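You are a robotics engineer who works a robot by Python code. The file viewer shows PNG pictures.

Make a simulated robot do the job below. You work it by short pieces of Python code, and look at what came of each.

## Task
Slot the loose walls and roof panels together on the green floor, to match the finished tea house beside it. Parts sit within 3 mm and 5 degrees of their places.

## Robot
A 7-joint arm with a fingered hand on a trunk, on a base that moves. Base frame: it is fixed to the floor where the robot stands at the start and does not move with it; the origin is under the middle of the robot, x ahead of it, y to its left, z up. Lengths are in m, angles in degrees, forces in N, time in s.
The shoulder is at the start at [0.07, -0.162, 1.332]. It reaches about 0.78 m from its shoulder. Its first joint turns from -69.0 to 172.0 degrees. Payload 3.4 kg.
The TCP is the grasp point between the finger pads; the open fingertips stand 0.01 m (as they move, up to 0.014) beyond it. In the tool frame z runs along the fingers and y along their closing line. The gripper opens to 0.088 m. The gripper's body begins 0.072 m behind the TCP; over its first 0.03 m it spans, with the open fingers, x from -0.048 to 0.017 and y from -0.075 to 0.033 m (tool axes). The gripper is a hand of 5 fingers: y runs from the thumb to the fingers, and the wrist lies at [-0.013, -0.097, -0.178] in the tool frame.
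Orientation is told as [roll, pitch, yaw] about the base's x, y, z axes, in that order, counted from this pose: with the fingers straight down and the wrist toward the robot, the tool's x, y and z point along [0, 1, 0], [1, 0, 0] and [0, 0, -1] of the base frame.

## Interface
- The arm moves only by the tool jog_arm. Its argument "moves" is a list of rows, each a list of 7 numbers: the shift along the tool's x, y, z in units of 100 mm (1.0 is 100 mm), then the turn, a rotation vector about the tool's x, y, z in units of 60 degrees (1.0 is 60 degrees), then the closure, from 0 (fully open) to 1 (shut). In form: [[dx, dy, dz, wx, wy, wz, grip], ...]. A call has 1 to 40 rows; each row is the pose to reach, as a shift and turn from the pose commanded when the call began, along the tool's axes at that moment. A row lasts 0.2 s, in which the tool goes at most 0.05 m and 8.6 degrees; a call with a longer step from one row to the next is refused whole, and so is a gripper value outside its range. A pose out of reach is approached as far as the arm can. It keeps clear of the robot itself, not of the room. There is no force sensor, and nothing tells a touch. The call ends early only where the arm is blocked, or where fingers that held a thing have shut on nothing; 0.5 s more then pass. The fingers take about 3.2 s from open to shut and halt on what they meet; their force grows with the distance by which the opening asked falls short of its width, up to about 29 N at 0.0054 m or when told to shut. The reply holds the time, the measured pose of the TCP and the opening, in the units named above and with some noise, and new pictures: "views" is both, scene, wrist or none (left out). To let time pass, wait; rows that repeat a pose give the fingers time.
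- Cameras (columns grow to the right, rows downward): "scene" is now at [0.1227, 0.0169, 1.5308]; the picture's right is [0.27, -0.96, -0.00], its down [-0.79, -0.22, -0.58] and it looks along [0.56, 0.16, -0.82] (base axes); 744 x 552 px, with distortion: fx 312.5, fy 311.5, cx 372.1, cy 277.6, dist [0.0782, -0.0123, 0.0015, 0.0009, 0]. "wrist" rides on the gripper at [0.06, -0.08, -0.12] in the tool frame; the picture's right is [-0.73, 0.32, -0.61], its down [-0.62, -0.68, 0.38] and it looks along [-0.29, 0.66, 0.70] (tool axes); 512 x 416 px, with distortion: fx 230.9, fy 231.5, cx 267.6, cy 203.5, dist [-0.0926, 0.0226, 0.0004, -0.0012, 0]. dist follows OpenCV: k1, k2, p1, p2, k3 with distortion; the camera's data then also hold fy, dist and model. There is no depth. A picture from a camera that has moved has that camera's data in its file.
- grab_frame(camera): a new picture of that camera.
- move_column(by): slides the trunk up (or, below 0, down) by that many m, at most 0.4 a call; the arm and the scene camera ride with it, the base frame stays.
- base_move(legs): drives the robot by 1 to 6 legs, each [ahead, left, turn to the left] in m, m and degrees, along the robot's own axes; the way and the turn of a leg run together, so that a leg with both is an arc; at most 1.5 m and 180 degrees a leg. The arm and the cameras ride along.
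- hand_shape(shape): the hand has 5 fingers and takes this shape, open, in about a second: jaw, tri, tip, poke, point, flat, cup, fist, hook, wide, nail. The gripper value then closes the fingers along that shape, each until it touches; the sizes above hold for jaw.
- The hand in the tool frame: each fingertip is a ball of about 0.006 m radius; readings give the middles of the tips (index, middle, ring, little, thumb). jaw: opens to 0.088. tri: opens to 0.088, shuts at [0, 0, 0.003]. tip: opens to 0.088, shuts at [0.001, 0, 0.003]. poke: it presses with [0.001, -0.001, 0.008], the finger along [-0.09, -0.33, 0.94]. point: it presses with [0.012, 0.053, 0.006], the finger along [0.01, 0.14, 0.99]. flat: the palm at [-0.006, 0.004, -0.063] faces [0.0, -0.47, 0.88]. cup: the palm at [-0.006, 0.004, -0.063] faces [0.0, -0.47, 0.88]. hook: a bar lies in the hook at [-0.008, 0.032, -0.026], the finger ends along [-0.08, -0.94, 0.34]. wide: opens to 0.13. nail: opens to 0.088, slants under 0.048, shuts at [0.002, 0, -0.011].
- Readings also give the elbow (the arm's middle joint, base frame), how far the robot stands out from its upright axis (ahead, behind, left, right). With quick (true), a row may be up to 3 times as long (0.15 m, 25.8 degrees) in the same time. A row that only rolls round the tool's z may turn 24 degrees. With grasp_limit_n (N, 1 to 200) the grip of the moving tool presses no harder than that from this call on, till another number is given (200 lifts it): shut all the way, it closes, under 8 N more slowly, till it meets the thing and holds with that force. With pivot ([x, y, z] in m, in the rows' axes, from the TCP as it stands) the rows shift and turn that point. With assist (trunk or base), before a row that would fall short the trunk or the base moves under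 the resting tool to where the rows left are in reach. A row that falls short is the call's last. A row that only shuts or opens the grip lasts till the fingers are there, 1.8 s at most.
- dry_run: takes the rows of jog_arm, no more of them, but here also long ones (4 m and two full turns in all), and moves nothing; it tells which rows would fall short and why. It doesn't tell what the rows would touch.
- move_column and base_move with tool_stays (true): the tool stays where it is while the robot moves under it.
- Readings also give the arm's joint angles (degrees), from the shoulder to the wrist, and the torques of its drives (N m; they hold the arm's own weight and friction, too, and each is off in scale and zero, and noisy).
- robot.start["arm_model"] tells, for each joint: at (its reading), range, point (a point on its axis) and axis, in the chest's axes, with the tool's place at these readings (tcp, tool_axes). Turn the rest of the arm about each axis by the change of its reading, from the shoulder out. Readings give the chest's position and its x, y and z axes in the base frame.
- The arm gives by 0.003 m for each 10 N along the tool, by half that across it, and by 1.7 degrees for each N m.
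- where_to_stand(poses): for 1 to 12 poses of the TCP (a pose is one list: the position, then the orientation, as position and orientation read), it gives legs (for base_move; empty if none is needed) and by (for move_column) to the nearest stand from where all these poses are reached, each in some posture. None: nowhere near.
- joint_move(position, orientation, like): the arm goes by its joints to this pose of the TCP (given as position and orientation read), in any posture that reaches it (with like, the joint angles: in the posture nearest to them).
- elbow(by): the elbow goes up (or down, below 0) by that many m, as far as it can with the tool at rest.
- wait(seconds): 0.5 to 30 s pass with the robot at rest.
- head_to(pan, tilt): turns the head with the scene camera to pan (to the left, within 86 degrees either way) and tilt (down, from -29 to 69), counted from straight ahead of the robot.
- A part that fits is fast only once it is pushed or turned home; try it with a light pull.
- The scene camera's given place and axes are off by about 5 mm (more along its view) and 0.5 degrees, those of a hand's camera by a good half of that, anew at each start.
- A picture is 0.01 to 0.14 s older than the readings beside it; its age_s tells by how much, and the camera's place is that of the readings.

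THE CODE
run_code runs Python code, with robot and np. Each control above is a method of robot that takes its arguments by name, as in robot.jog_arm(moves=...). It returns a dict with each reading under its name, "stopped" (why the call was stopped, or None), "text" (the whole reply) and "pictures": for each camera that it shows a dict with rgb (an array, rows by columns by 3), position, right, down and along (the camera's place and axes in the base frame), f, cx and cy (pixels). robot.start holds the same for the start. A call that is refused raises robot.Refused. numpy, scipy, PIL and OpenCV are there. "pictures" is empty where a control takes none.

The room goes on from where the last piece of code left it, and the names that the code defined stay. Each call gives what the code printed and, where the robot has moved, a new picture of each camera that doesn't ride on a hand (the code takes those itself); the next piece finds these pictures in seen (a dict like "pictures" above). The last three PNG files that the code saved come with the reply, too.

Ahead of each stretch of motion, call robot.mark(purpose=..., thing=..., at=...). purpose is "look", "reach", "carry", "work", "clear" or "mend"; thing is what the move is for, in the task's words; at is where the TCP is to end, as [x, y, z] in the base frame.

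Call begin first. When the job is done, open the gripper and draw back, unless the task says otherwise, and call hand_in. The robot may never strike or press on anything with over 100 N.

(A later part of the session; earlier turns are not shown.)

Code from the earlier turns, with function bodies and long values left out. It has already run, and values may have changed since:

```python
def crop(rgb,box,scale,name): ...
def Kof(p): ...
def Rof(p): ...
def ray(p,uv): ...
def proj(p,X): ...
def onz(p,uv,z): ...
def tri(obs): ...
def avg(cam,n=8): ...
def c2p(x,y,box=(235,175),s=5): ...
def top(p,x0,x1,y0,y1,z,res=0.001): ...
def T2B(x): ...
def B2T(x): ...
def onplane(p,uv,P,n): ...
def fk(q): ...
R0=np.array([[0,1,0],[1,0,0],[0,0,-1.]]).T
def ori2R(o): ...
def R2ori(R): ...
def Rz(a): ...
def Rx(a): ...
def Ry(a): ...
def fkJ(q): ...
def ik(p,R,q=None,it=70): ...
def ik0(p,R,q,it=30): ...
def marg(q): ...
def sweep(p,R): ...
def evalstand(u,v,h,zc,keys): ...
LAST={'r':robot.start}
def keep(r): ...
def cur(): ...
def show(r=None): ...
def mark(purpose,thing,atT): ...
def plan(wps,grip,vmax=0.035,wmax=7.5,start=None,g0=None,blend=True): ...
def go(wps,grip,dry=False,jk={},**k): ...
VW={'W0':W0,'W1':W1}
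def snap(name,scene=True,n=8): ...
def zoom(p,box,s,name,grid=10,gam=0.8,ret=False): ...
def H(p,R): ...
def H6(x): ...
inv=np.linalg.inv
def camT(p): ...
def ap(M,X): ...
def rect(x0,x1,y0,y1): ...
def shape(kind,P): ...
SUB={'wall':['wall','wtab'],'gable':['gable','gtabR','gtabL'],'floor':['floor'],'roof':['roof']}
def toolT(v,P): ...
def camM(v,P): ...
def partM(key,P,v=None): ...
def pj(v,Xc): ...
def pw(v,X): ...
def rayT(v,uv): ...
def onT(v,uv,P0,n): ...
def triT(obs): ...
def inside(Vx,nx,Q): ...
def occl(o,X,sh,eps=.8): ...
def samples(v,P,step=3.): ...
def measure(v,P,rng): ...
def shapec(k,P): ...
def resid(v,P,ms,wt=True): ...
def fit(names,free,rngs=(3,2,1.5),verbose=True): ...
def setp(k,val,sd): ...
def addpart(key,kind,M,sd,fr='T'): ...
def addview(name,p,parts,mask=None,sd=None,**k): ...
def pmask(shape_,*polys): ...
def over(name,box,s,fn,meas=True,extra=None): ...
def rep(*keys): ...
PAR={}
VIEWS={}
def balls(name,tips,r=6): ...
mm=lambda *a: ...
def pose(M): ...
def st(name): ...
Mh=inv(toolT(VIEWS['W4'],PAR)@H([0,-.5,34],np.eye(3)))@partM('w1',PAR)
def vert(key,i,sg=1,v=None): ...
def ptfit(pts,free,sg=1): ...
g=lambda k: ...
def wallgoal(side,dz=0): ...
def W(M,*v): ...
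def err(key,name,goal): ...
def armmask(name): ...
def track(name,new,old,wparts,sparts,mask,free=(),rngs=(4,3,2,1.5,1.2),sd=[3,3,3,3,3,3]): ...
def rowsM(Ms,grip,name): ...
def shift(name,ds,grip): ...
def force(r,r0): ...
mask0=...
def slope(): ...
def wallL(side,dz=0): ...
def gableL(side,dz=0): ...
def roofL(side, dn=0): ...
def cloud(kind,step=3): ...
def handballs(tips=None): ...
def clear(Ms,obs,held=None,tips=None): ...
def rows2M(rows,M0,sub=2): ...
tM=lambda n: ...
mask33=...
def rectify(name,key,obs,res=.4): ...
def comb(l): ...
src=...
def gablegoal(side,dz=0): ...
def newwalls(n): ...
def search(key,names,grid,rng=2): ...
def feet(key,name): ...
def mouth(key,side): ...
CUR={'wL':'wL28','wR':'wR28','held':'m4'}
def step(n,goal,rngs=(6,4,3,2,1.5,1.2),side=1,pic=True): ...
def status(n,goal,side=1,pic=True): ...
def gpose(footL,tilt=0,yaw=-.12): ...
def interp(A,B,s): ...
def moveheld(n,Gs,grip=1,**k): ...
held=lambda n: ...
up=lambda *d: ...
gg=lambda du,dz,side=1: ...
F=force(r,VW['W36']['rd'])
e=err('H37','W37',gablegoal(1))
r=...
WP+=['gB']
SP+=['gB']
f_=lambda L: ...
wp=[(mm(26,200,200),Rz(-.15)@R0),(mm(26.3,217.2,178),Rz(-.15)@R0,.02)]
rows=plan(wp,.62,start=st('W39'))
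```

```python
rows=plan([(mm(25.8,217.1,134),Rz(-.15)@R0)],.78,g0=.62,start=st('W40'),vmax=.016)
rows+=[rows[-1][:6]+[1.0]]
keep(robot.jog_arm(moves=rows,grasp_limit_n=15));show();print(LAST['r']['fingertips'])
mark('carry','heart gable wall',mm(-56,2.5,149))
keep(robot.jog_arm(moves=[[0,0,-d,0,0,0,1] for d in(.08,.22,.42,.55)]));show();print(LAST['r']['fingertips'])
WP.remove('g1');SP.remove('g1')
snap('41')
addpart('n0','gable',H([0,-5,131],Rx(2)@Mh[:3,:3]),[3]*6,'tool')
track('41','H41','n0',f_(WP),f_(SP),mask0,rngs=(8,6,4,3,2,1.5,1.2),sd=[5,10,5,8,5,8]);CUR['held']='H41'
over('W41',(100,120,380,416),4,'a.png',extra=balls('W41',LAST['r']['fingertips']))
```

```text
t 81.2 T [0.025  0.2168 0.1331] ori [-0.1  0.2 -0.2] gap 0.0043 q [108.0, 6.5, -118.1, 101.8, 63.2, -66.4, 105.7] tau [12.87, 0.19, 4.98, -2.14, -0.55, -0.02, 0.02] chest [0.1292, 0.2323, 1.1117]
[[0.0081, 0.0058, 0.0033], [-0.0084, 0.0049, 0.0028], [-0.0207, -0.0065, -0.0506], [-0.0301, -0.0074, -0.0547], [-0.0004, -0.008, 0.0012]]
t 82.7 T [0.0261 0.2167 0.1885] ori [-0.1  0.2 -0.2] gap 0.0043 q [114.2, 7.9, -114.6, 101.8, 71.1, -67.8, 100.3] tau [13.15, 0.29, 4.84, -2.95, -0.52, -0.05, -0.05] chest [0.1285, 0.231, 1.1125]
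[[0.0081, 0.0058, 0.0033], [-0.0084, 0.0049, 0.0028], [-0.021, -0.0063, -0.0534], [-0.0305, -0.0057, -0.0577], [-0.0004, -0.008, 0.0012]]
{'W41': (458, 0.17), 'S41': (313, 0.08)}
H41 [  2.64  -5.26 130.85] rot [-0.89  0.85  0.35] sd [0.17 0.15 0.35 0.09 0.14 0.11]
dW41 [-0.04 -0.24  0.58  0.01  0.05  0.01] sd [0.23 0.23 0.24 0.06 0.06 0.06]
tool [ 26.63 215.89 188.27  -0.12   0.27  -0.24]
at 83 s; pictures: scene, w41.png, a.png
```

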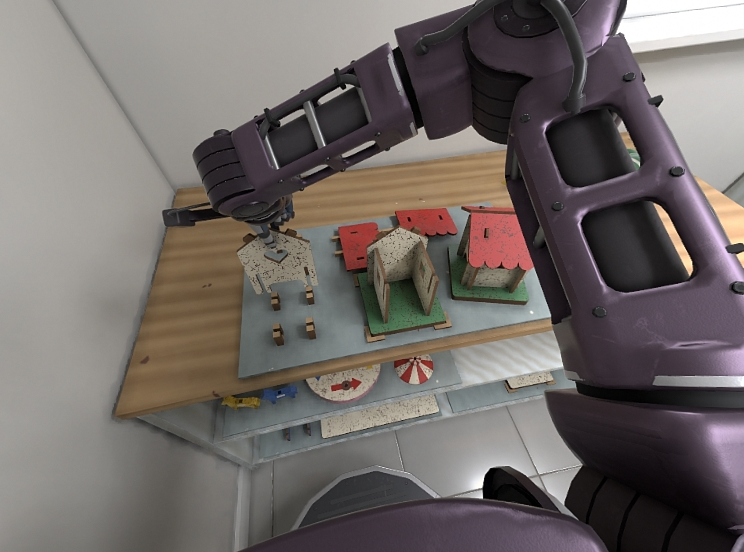

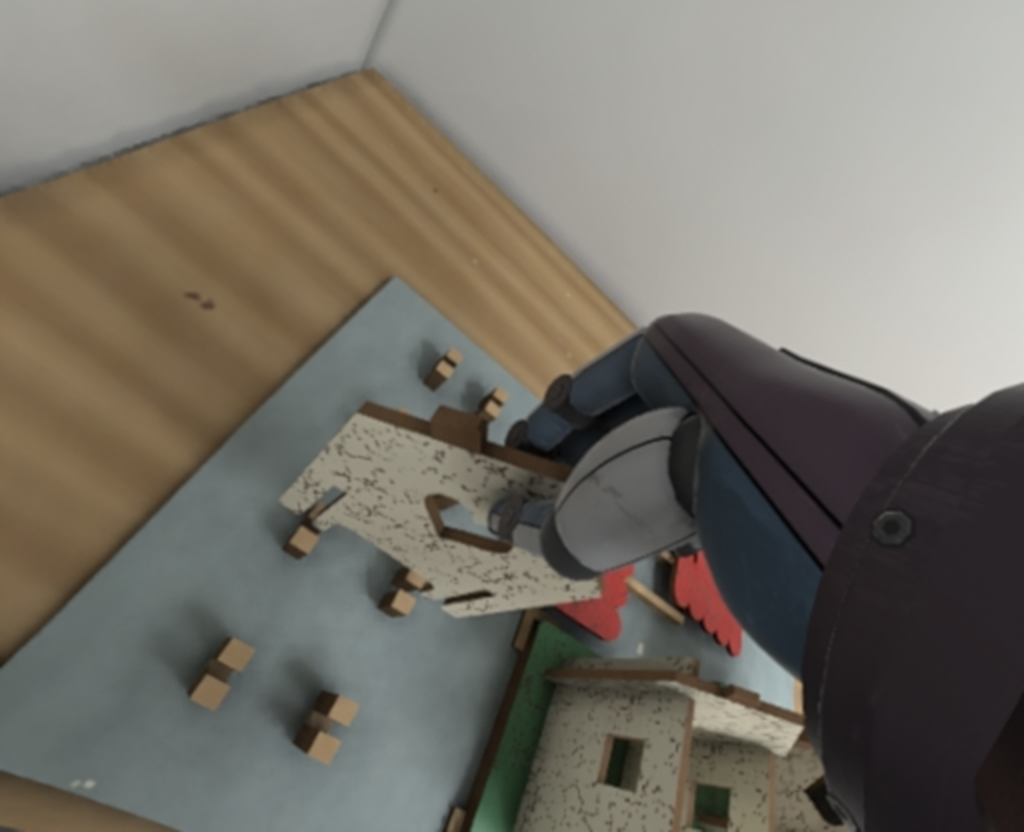

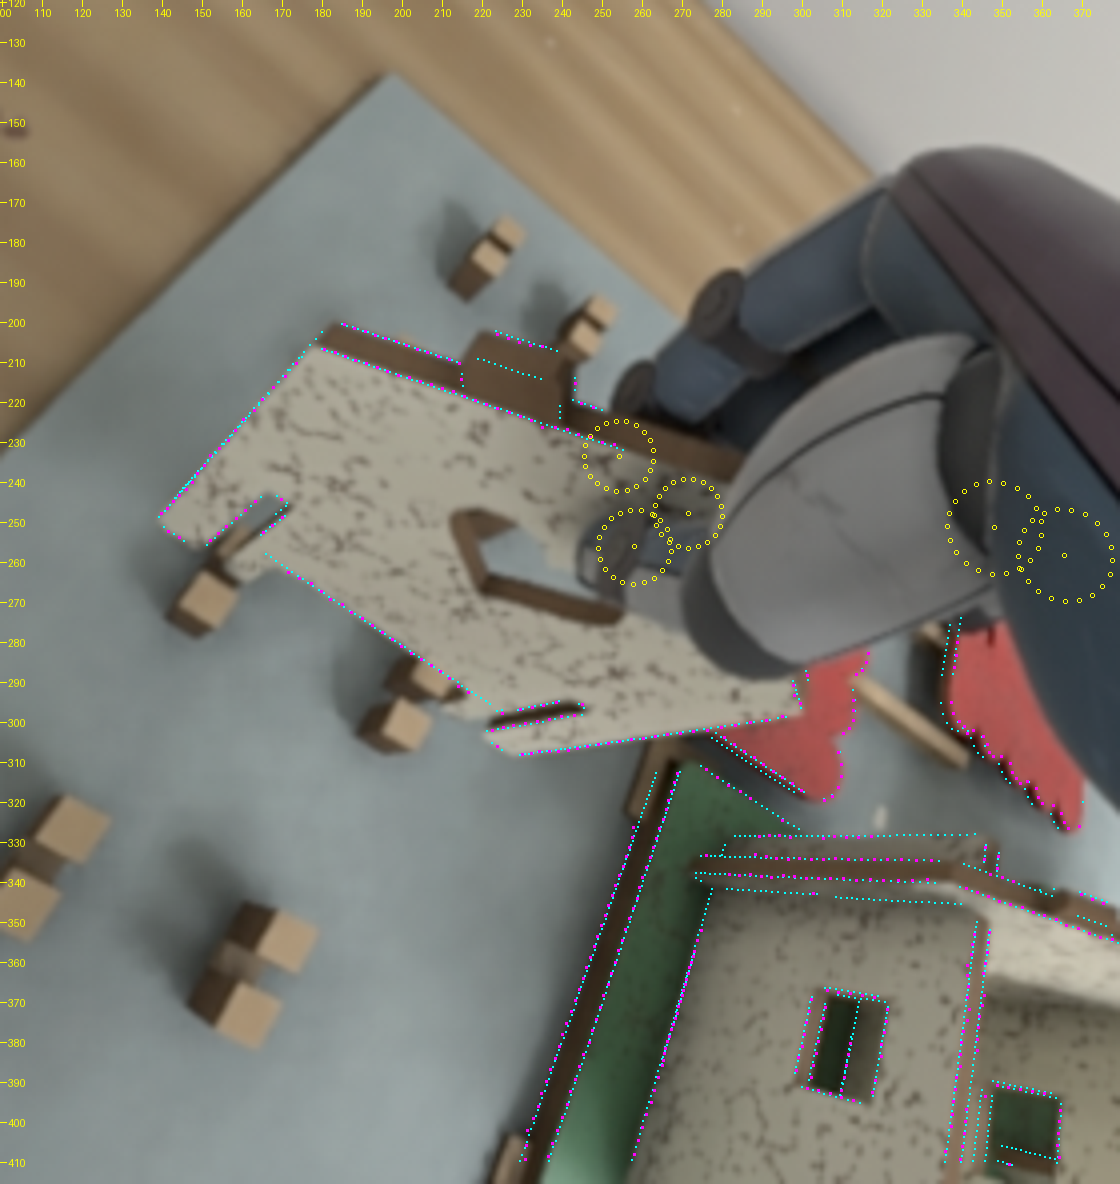

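```python
M=held('41');print(ap(inv(M),onT(VIEWS['W41'],[(155,263),(159,266),(169,260.5),(209,295),(218,300)],ap(M,[0,0,3]),M[:3,2])).round(1))
src=src.replace("(-s+w,gm+c,0),(-s+w+c,gm,1),(s-w-c,gm,0),(s-w,gm+c,1)","(-s+w,c,0),(-s+w+c,0,int(gm==0)),*([(-31,0,0),(-31,gm,1),(31,gm,0),(31,0,0)] if gm else []),(s-w-c,0,0),(s-w,c,1)");exec(src);CL={k:cloud(k) for k in SUB}
def gablegoal(side,dz=0): return partM('F',PAR)@H([-.2,.15,0],np.eye(3))@gableL(side,dz)
Tg=gablegoal(-1,122)@inv(partM('H41',PAR));print(pose(Tg))
wp=[W(up(15,135,20)@Tg),W(up(0,12,17)@Tg,.03),W(Tg,.012)]
rows=plan(wp,1,start=st('W41'));clear(rows2M(rows,tM('W41')),['gB','wL','wR','mra','F'],'H41');d=robot.dry_run(moves=rows)['text'];print(d)
if d.startswith('every'):
    keep(robot.jog_arm(moves=rows));show();print(LAST['r']['fingertips'])
    step('42',gablegoal(-1),side=-1)
```

```text
[[-37.4  -5.5   3. ]
 [-32.2  -6.4   3. ]
 [-31.   24.1   3. ]
 [ 28.1   4.2   3. ]
 [ 39.2   6.4   3. ]]
[-53.68   1.91 270.01  -0.75  -1.07   0.12]
{'wL': (8, 'held', 22), 'wR': (8, 'held', 22)}
every row is in reach
fingertips at the last pose, as now bent (base frame): [[0.578, 0.197, 1.032], [0.581, 0.182, 1.032], [0.572, 0.167, 1.089], [0.574, 0.157, 1.093], [0.567, 0.187, 1.032]]
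t 85.3 T [-0.0548  0.0017  0.2698] ori [-0.6 -1.2  0.3] gap 0.0043 q [139.5, 51.3, -123.5, 135.3, 77.0, -68.0, 83.6] tau [7.74, -4.28, 4.38, -2.88, -0.61, 0.16, 0.06] chest [0.1279, 0.2306, 1.1121]
[[0.0081, 0.0058, 0.0033], [-0.0084, 0.0049, 0.0028], [-0.021, -0.0063, -0.0534], [-0.0305, -0.0057, -0.0577], [-0.0004, -0.008, 0.0012]]
{'W42': (545, 0.13), 'S42': (254, 0.08)}
H42 [  2.45  -6.44 131.14] rot [ 0.63 -0.12  0.02] sd [0.14 0.15 0.36 0.09 0.12 0.12]
wL42 [-14.16  44.89  17.08] rot [ 0.27  0.11 -0.2 ] sd [0.46 0.23 0.39 0.19 0.43 0.25]
wR42 [-14.76 -39.24  17.22] rot [0.07 0.18 0.12] sd [0.41 0.27 0.38 0.23 0.29 0.39]
dW42 [ 0.86 -0.29  0.97  0.04  0.11 -0.02] sd [0.25 0.2  0.17 0.04 0.05 0.03]
tool [-55.02   1.54 269.26  -0.52  -1.18   0.31]
gable err [ -2.28  -0.   120.95   0.12   0.52   0.17]
wL [ 0.13  0.59  0.03  0.37  0.11 -0.3 ] wR [-0.28 -0.03  0.15  0.13  0.07  0.05]
feet [[-58.8, 44.5, 138.1], [-58.7, -39.0, 137.9]] mouths [-55.9  44.5 131.9] [-56.5 -39.4 132. ]
at 85 s; pictures: scene, w42.png, a.png, b.png
```

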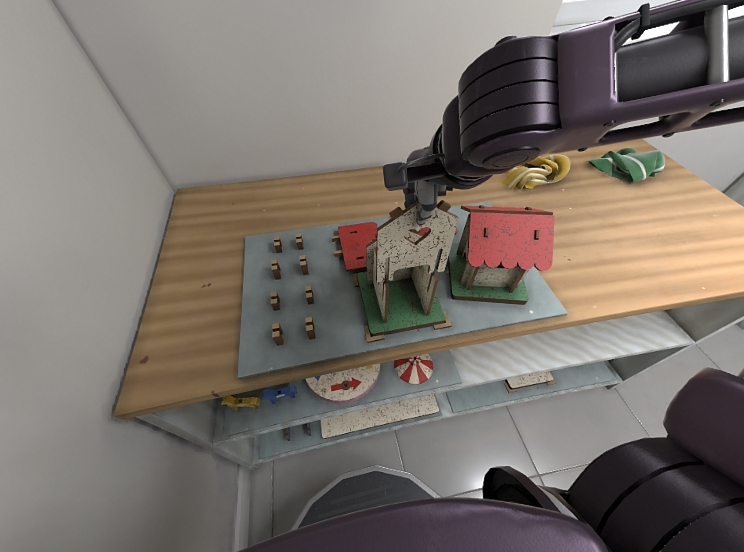

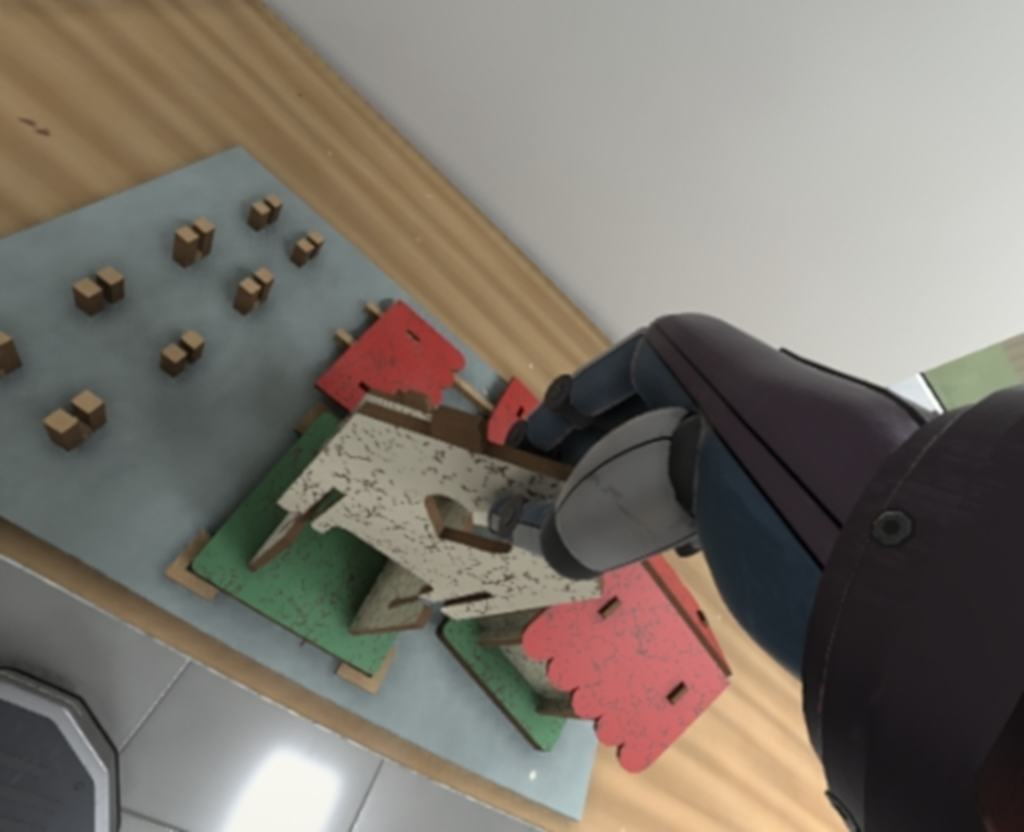

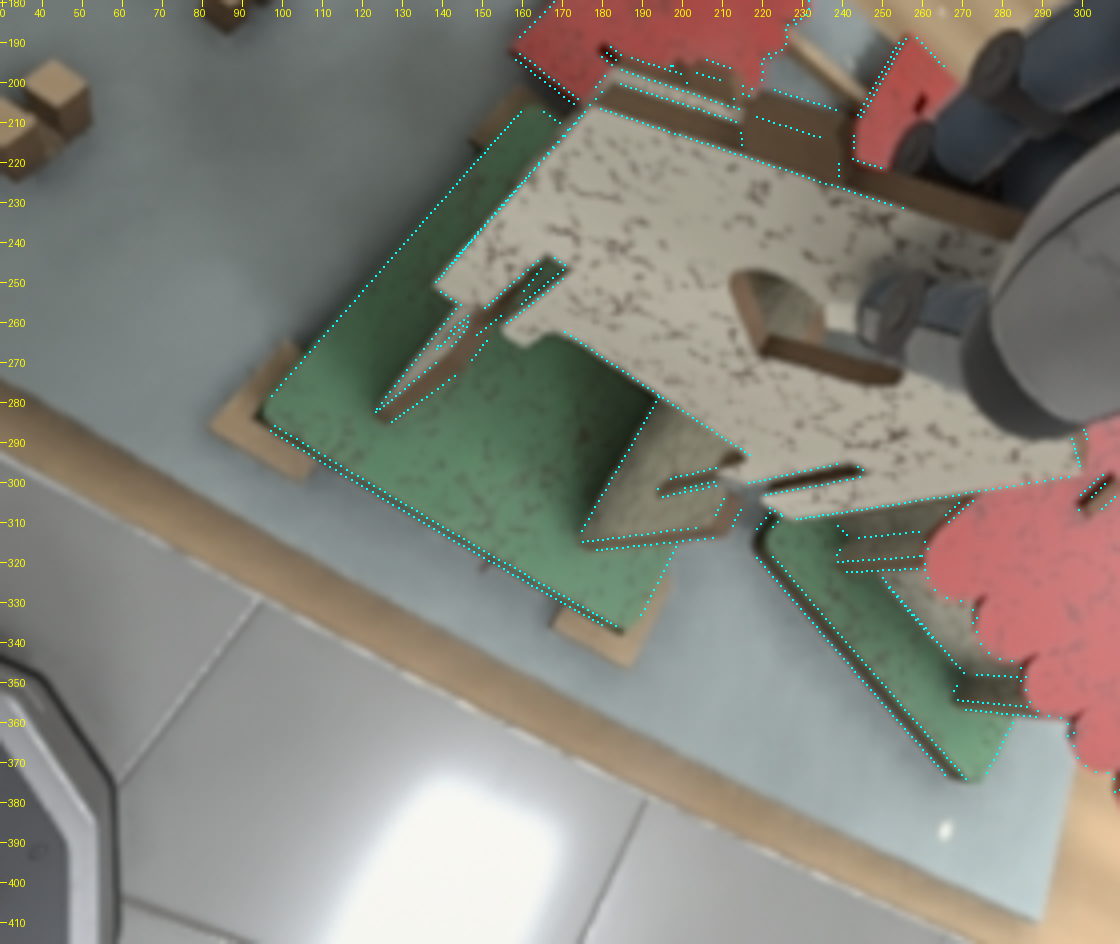

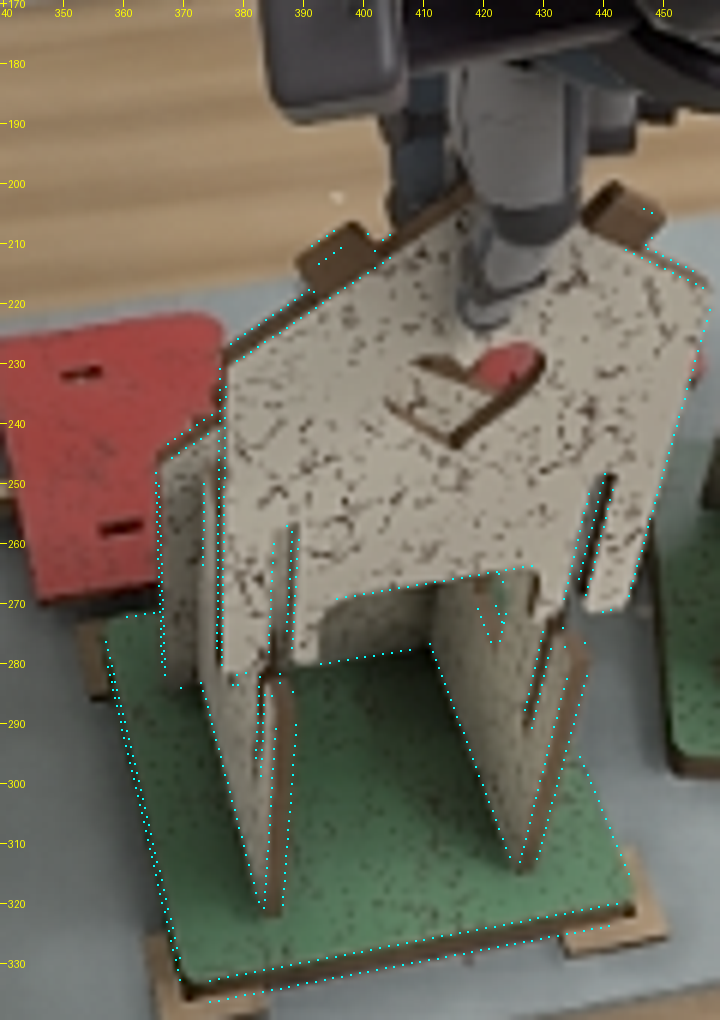

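```python
mark('work','heart gable wall',mm(-54,2,149))
moveheld('42',[gg(.2,d,-1) for d in(119,116,113,110)])
step('43',gablegoal(-1),side=-1,pic=False)
e=err('H43','W43',gablegoal(-1))
if e[2]<111 and np.abs(e[[0,1,3,4,5]]).max()<2:
    moveheld('43',[gg(.2,d,-1) for d in(105,94,80,67,60)])
    step('44',gablegoal(-1),side=-1)
```

```text
t 86.4 T [-0.0545  0.0026  0.2592] ori [-0.7 -1.8  0.3] gap 0.0036 q [137.8, 51.3, -124.1, 136.2, 73.8, -67.7, 85.5] tau [7.62, -4.09, 4.41, -2.89, -0.66, 0.17, 0.05] chest [0.1279, 0.2307, 1.1122]
F [ 0.3  0.  -0.1] [[0.0067, 0.0047, 0.0034], [-0.0084, 0.0049, 0.0028], [-0.0208, -0.0053, -0.055], [-0.031, -0.005, -0.0586], [-0.0004, -0.008, 0.0012]]
{'W43': (554, 0.14), 'S43': (241, 0.08)}
H43 [ -0.46  -6.92 131.04] rot [ 0.19 -1.24  1.15] sd [0.14 0.14 0.3  0.09 0.12 0.11]
wL43 [-14.22  44.95  17.08] rot [-0.03  0.07  0.01] sd [0.46 0.23 0.39 0.2  0.43 0.25]
wR43 [-14.75 -39.21  17.2 ] rot [-0.01  0.02 -0.01] sd [0.41 0.27 0.38 0.22 0.28 0.39]
dW43 [ 0.7   0.61  0.16  0.03  0.06 -0.13] sd [0.23 0.18 0.16 0.04 0.05 0.03]
tool [-53.79   1.76 258.39  -0.63  -1.69   0.32]
gable err [ -0.35  -2.95 110.16  -1.21   0.19  -1.02]
wL [ 0.08  0.65  0.03  0.34  0.17 -0.29] wR [-0.28 -0.01  0.13  0.12  0.1   0.04]
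feet [[-56.0, 41.6, 126.3], [-57.7, -41.9, 128.1]] mouths [-55.8  44.6 132. ] [-56.5 -39.4 132. ]
at 86 s; pictures: scene, w43.png
```

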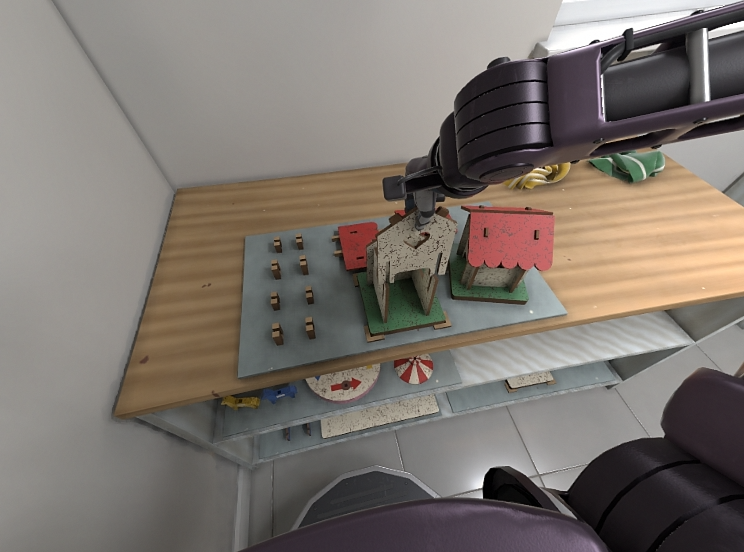

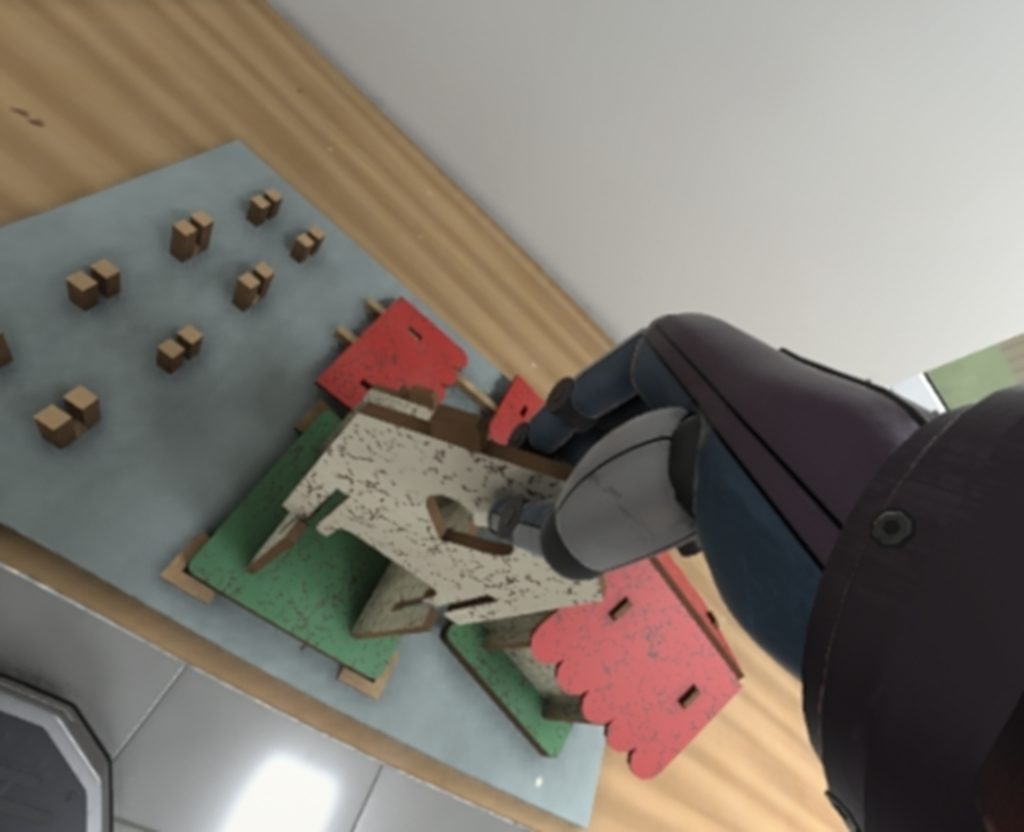

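```python
G0=held('43')
moveheld('43',[interp(up(-3)@G0,gg(.2,107,-1),.6)]+[gg(.2,d,-1) for d in(101,91,79,67,60.5)])
step('44',gablegoal(-1),side=-1)
```

```text
t 88.0 T [-0.0536  0.0022  0.2089] ori [ 0.4 -1.8  1.3] gap 0.0036 q [130.1, 52.1, -127.7, 139.1, 61.0, -65.1, 92.1] tau [9.3, -4.17, 4.39, -2.13, -0.56, 0.16, 0.01] chest [0.1285, 0.2296, 1.113]
F [-2.9 -0.6  3.1] [[0.0067, 0.0047, 0.0034], [-0.0084, 0.0049, 0.0028], [-0.0208, -0.0053, -0.055], [-0.031, -0.005, -0.0586], [-0.0004, -0.008, 0.0012]]
{'W44': (533, 0.12), 'S44': (170, 0.08)}
H44 [ -0.45  -8.26 131.05] rot [0.59 0.06 0.32] sd [0.17 0.14 0.32 0.09 0.13 0.11]
wL44 [-14.32  44.93  17.06] rot [-0.18 -0.09  0.15] sd [0.46 0.23 0.39 0.13 0.38 0.16]
wR44 [-14.82 -39.18  17.19] rot [ 0.16 -0.04 -0.02] sd [0.38 0.31 0.38 0.26 0.26 0.44]
dW44 [ 0.4   0.35  0.64 -0.06 -0.02  0.02] sd [0.2  0.15 0.16 0.05 0.05 0.03]
tool [-53.48   2.27 209.14   0.53  -1.86   1.2 ]
gable err [-1.03  0.16 60.83  0.02  0.63 -0.42]
wL [-0.03  0.63  0.01  0.16  0.08 -0.14] wR [-0.35  0.02  0.12  0.28  0.06  0.02]
feet [[-57.1, 44.7, 77.9], [-57.9, -38.8, 77.9]] mouths [-56.1  44.8 131.9] [-56.6 -39.6 132. ]
at 88 s; pictures: scene, w44.png, a.png, b.png
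```

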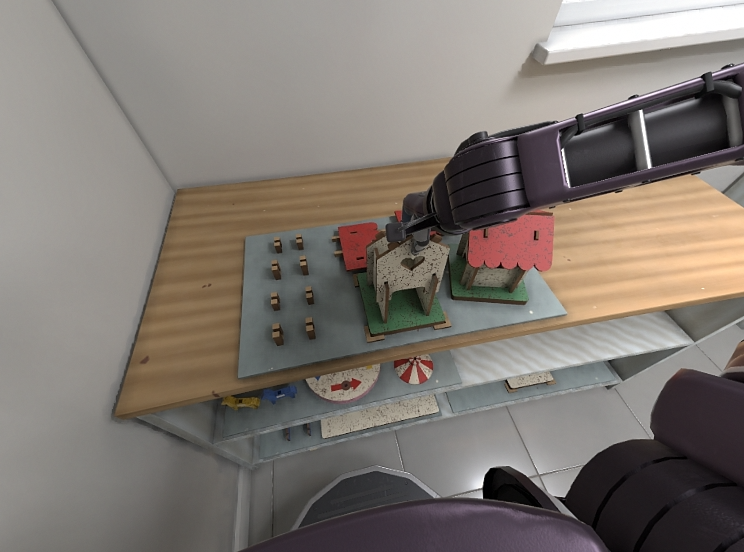

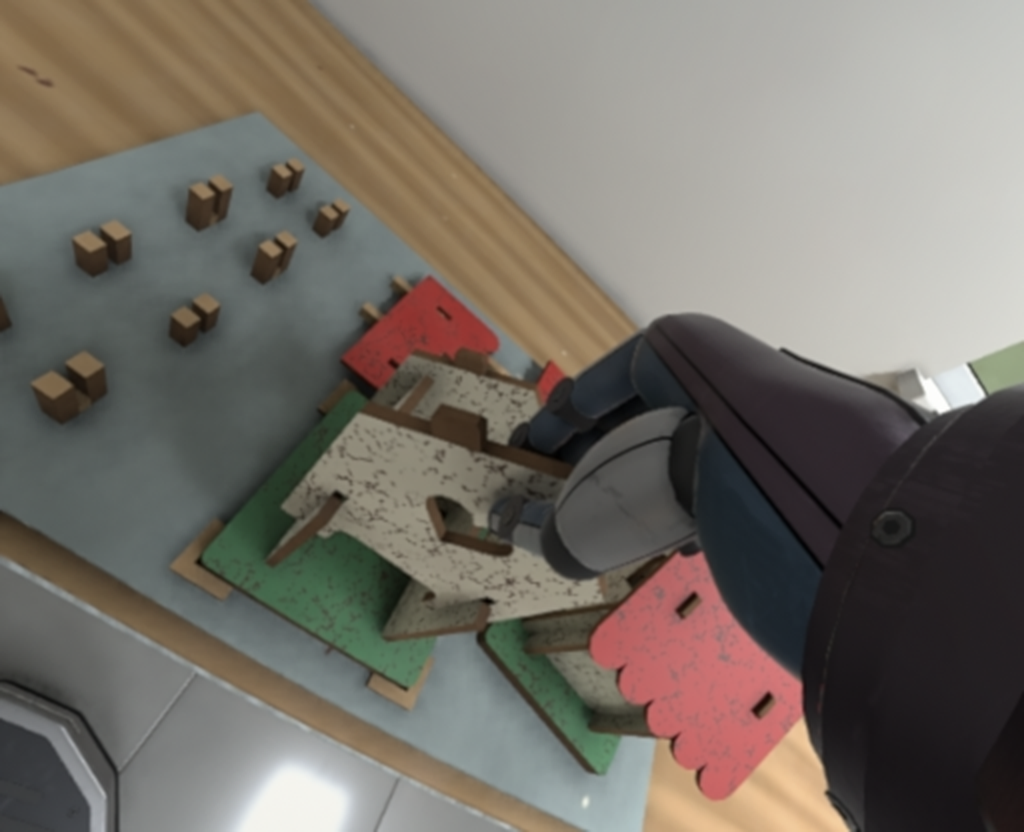

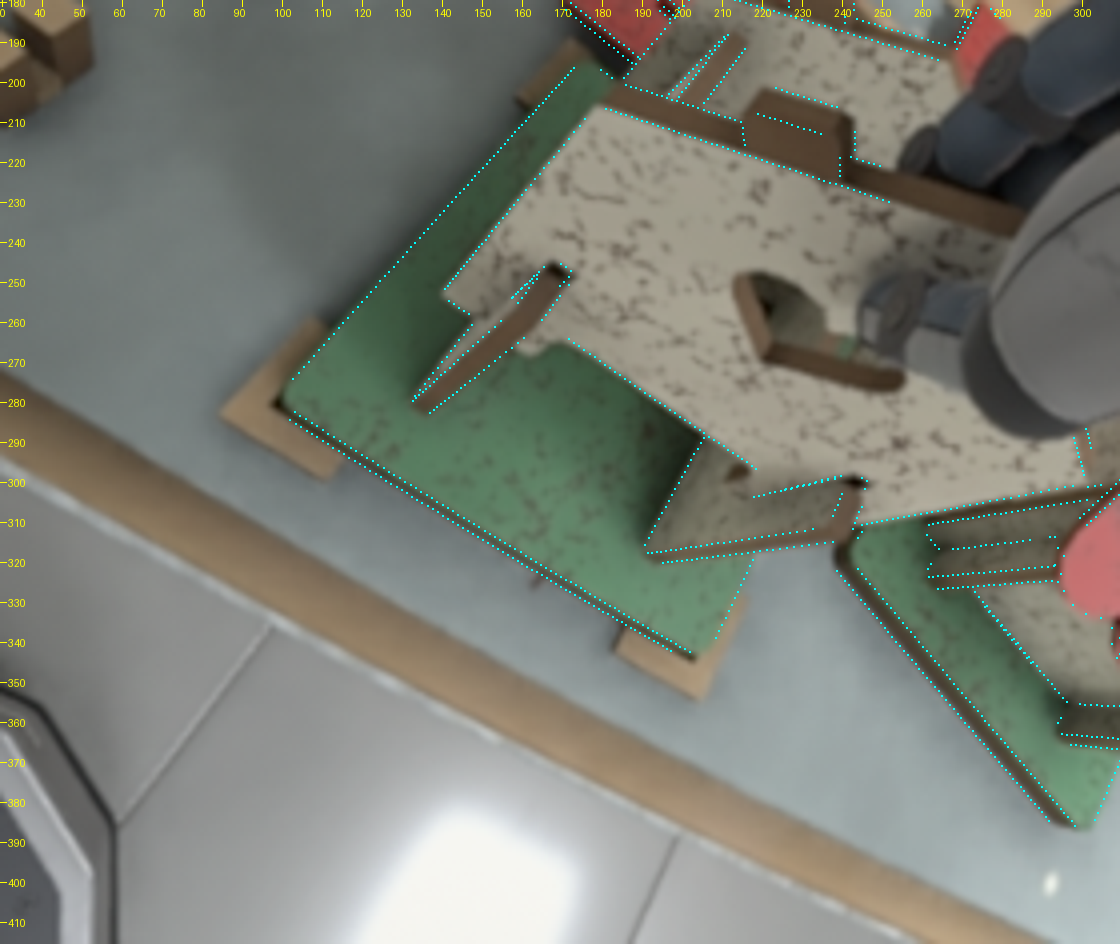

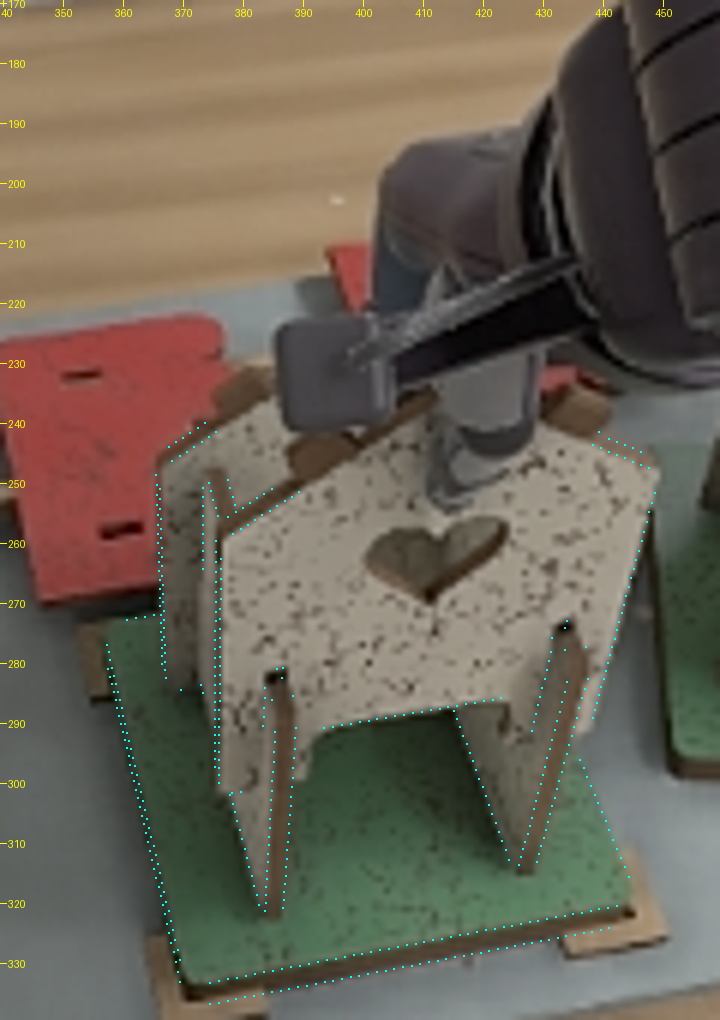

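```python
print(robot.dry_run(moves=shift('W44',[[0,0,-d] for d in(10,30,50,64)],1))['text'])
r=moveheld('44',[gg(.2,d,-1) for d in(58,55,51.5)])
step('45',gablegoal(-1),side=-1,pic=False)
e=err('H45','W45',gablegoal(-1))
if e[2]<53 and np.abs(e[[0,1,3,4,5]]).max()<1.5:
    r=keep(robot.jog_arm(moves=shift('W45',[[0,0,-d] for d in(5,15,26,37,45,e[2]-1,e[2]+3)],1)));show();print(force(r,VW['W45']['rd']))
    step('46',gablegoal(-1),side=-1)
```

```text
every row is in reach
fingertips at the last pose, as now bent (base frame): [[0.579, 0.197, 0.907], [0.583, 0.183, 0.907], [0.575, 0.167, 0.965], [0.577, 0.157, 0.969], [0.568, 0.187, 0.908]]
t 89.1 T [-0.054   0.0012  0.2034] ori [ 0.4 -2.8  1.7] gap 0.0029 q [128.7, 52.5, -128.0, 139.7, 58.0, -65.1, 92.9] tau [4.82, -4.49, 2.45, -0.39, 0.18, 0.35, 0.04] chest [0.1278, 0.2292, 1.1117]
F [-0.3  1.5 -8.8] [[0.0067, 0.0047, 0.0034], [-0.0058, 0.0048, 0.0035], [-0.0214, -0.0034, -0.0545], [-0.031, -0.005, -0.0586], [-0.0011, -0.0074, 0.0012]]
{'W45': (539, 0.11), 'S45': (169, 0.09)}
H45 [  1.2  -12.41 129.53] rot [ 2.03  1.27 -3.01] sd [0.22 0.16 0.49 0.1  0.16 0.16]
wL45 [-14.35  45.07  17.07] rot [ 0.16  0.06 -0.19] sd [0.46 0.25 0.39 0.14 0.38 0.15]
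wR45 [-14.97 -39.13  17.15] rot [-0.46 -0.01 -0.06] sd [0.35 0.35 0.38 0.23 0.24 0.48]
dW45 [-0.5   0.62 -0.32  0.   -0.03 -0.02] sd [0.2  0.15 0.15 0.05 0.05 0.03]
tool [-53.72   1.82 203.23   0.38  -2.79   1.7 ]
gable err [-3.38  0.91 56.2   0.97  1.73  3.16]
wL [-0.06  0.77  0.02  0.32  0.14 -0.33] wR [-0.5   0.08  0.08 -0.18  0.05 -0.04]
feet [[-62.1, 45.4, 74.0], [-57.7, -38.0, 72.5]] mouths [-56.   44.8 131.9] [-56.8 -38.6 131.9]
at 89 s; pictures: scene, w45.png
```

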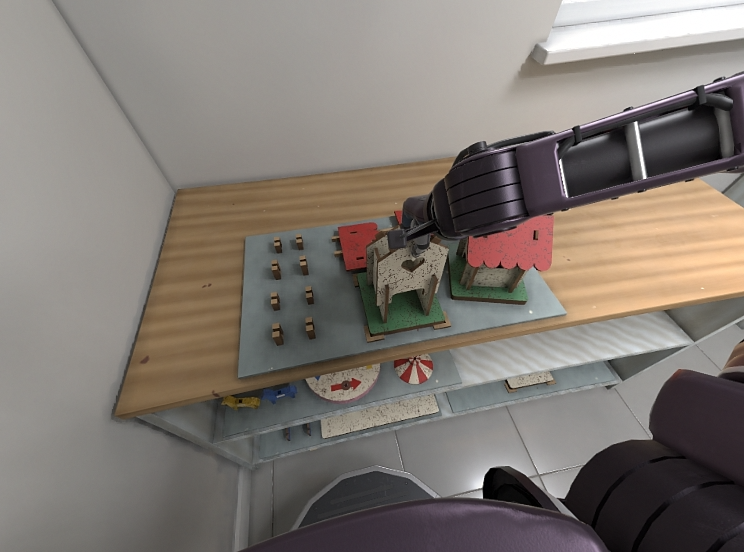

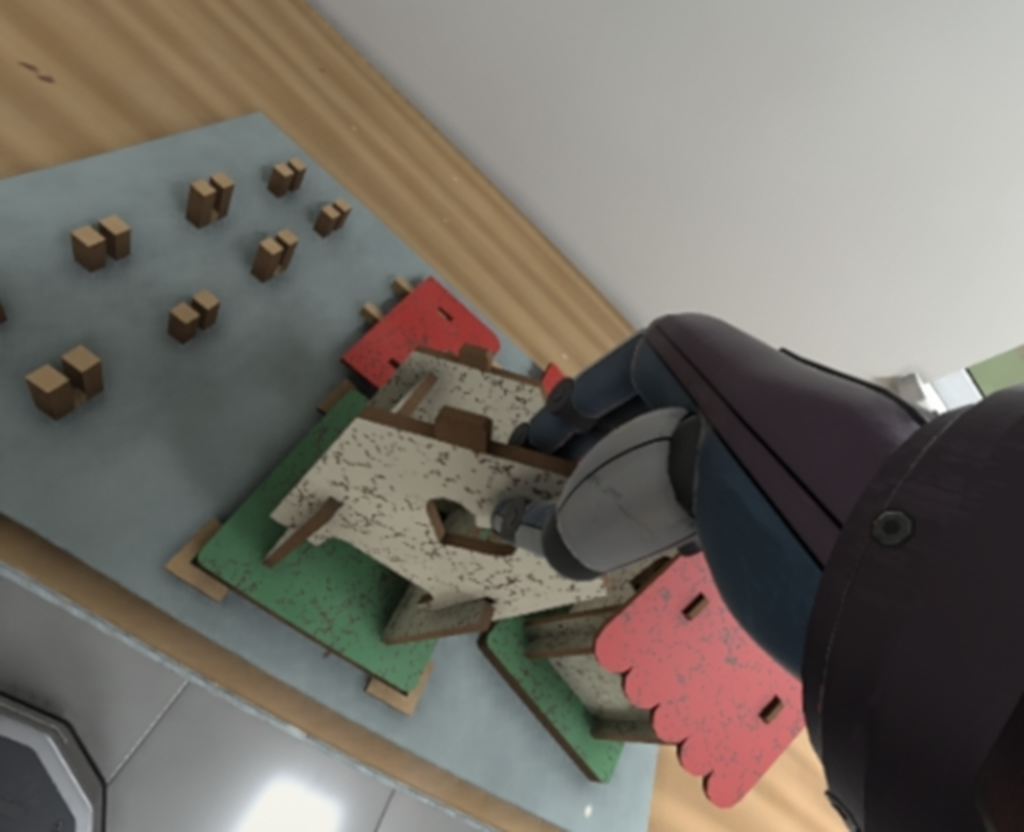

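```python
mark('mend','heart gable wall',mm(-54,2,205))
G0=held('45')
moveheld('45',[up(4.8)@G0,gg(-.3,61.2,-1)])
step('46',gablegoal(-1),side=-1,pic=False);print(force(LAST['r'],VW['W44']['rd']))
```

```text
t 90.0 T [-0.0545  0.0028  0.2067] ori [-0.3 -4.2 -1.7] gap 0.0027 q [128.3, 50.7, -127.2, 141.3, 56.3, -69.5, 98.7] tau [8.12, -3.69, 4.1, -2.08, -0.62, 0.01, -0.01] chest [0.1281, 0.2305, 1.1125]
F [ 1.3 -1.6  6.9] [[0.0067, 0.0047, 0.0034], [-0.0059, 0.0056, 0.0035], [-0.0214, -0.0034, -0.0545], [-0.031, -0.005, -0.0586], [-0.0004, -0.0079, 0.0009]]
{'W46': (543, 0.11), 'S46': (155, 0.1)}
H46 [  1.86 -15.26 130.35] rot [ 1.24  0.35 -2.39] sd [0.21 0.16 0.49 0.1  0.16 0.15]
wL46 [-14.35  45.06  17.09] rot [-0.52  0.12  0.  ] sd [0.44 0.21 0.39 0.12 0.35 0.13]
wR46 [-14.98 -39.03  17.12] rot [-0.39  0.01 -0.12] sd [0.36 0.33 0.38 0.24 0.25 0.48]
dW46 [-0.48 -0.44 -0.23 -0.04 -0.06  0.01] sd [0.2  0.16 0.16 0.05 0.05 0.03]
tool [-54.83   3.14 205.19  -0.42  -4.34  -1.59]
gable err [-3.68  1.41 57.    0.38  1.43  2.22]
wL [-0.06  0.76  0.04 -0.2   0.26 -0.33] wR [-0.51  0.17  0.05 -0.57  0.06 -0.17]
feet [[-61.7, 45.9, 74.3], [-58.6, -37.5, 73.8]] mouths [-55.7  45.8 132. ] [-56.8 -37.7 131.9]
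[ 1.  -0.6 -1.6]
at 90 s; pictures: scene, w46.png
```

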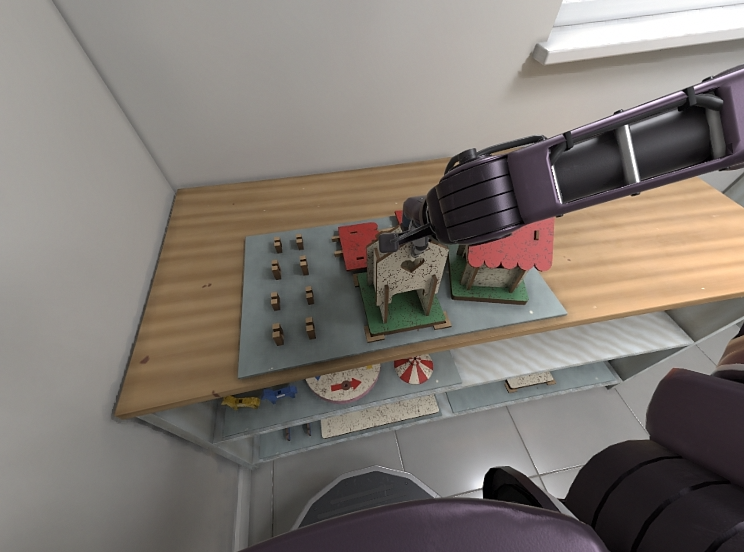

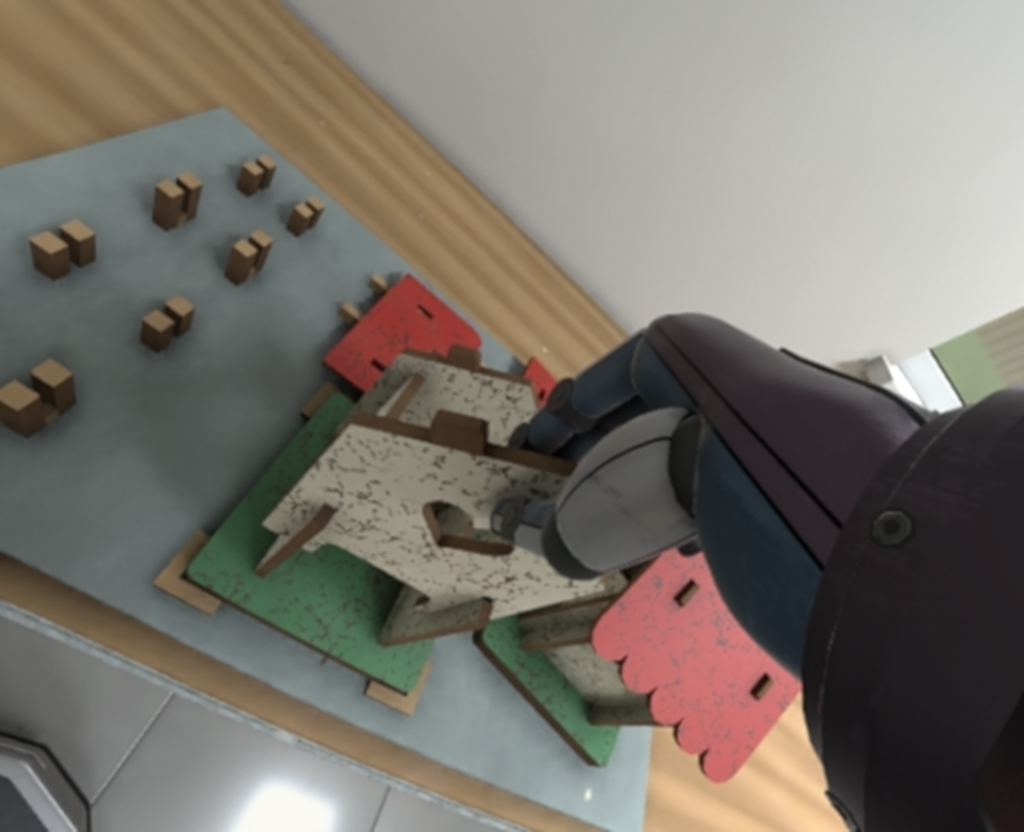

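```python
G0=held('46')
moveheld('46',[up(0,0,3.3)@G0,up(1.2,-.8,3.3)@G0])
step('47',gablegoal(-1),side=-1,pic=False);print(force(LAST['r'],VW['W44']['rd']))
def ends(n): return ap(held(n),[[-g('ss')/2,g('gsd'),0],[g('ss')/2,g('gsd'),0]]).round(1)
print(ends('47'))
```

```text
t 90.9 T [-0.0528  0.0032  0.2093] ori [-0.3 -4.2 -1.7] gap 0.003 q [128.7, 50.7, -126.9, 140.8, 57.2, -69.3, 97.9] tau [8.45, -4.0, 4.4, -2.53, -0.68, 0.09, -0.07] chest [0.1282, 0.2305, 1.1126]
F [0.5 0.3 0.4] [[0.0067, 0.0047, 0.0034], [-0.007, 0.005, 0.0035], [-0.0214, -0.0034, -0.0545], [-0.031, -0.005, -0.0586], [-0.0004, -0.0079, 0.0009]]
{'W47': (558, 0.12), 'S47': (160, 0.09)}
H47 [  0.63 -13.04 130.69] rot [-1.05 -1.    2.17] sd [0.18 0.14 0.37 0.1  0.14 0.12]
wL47 [-14.41  45.04  17.08] rot [ 0.37 -0.02  0.07] sd [0.44 0.21 0.39 0.12 0.33 0.15]
wR47 [-14.99 -39.19  17.16] rot [ 0.69  0.01 -0.17] sd [0.36 0.32 0.38 0.24 0.25 0.46]
dW47 [ 0.56  0.27 -0.22 -0.   -0.    0.02] sd [0.2  0.16 0.16 0.05 0.05 0.03]
tool [-53.     2.72 208.53  -0.38  -4.34  -1.61]
gable err [ 0.37 -0.23 60.16 -0.45  0.39 -0.04]
wL [-0.11  0.74  0.03  0.17  0.23 -0.26] wR [-0.52  0.01  0.09  0.13  0.07 -0.34]
feet [[-56.0, 44.3, 76.9], [-56.2, -39.2, 77.6]] mouths [-55.8  45.  132. ] [-56.8 -39.1 132. ]
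[ 1.5 -0.3 -1.3]
[[-55.6  44.8 134.7]
 [-55.8 -38.7 135.4]]
at 91 s; pictures: scene, w47.png
```

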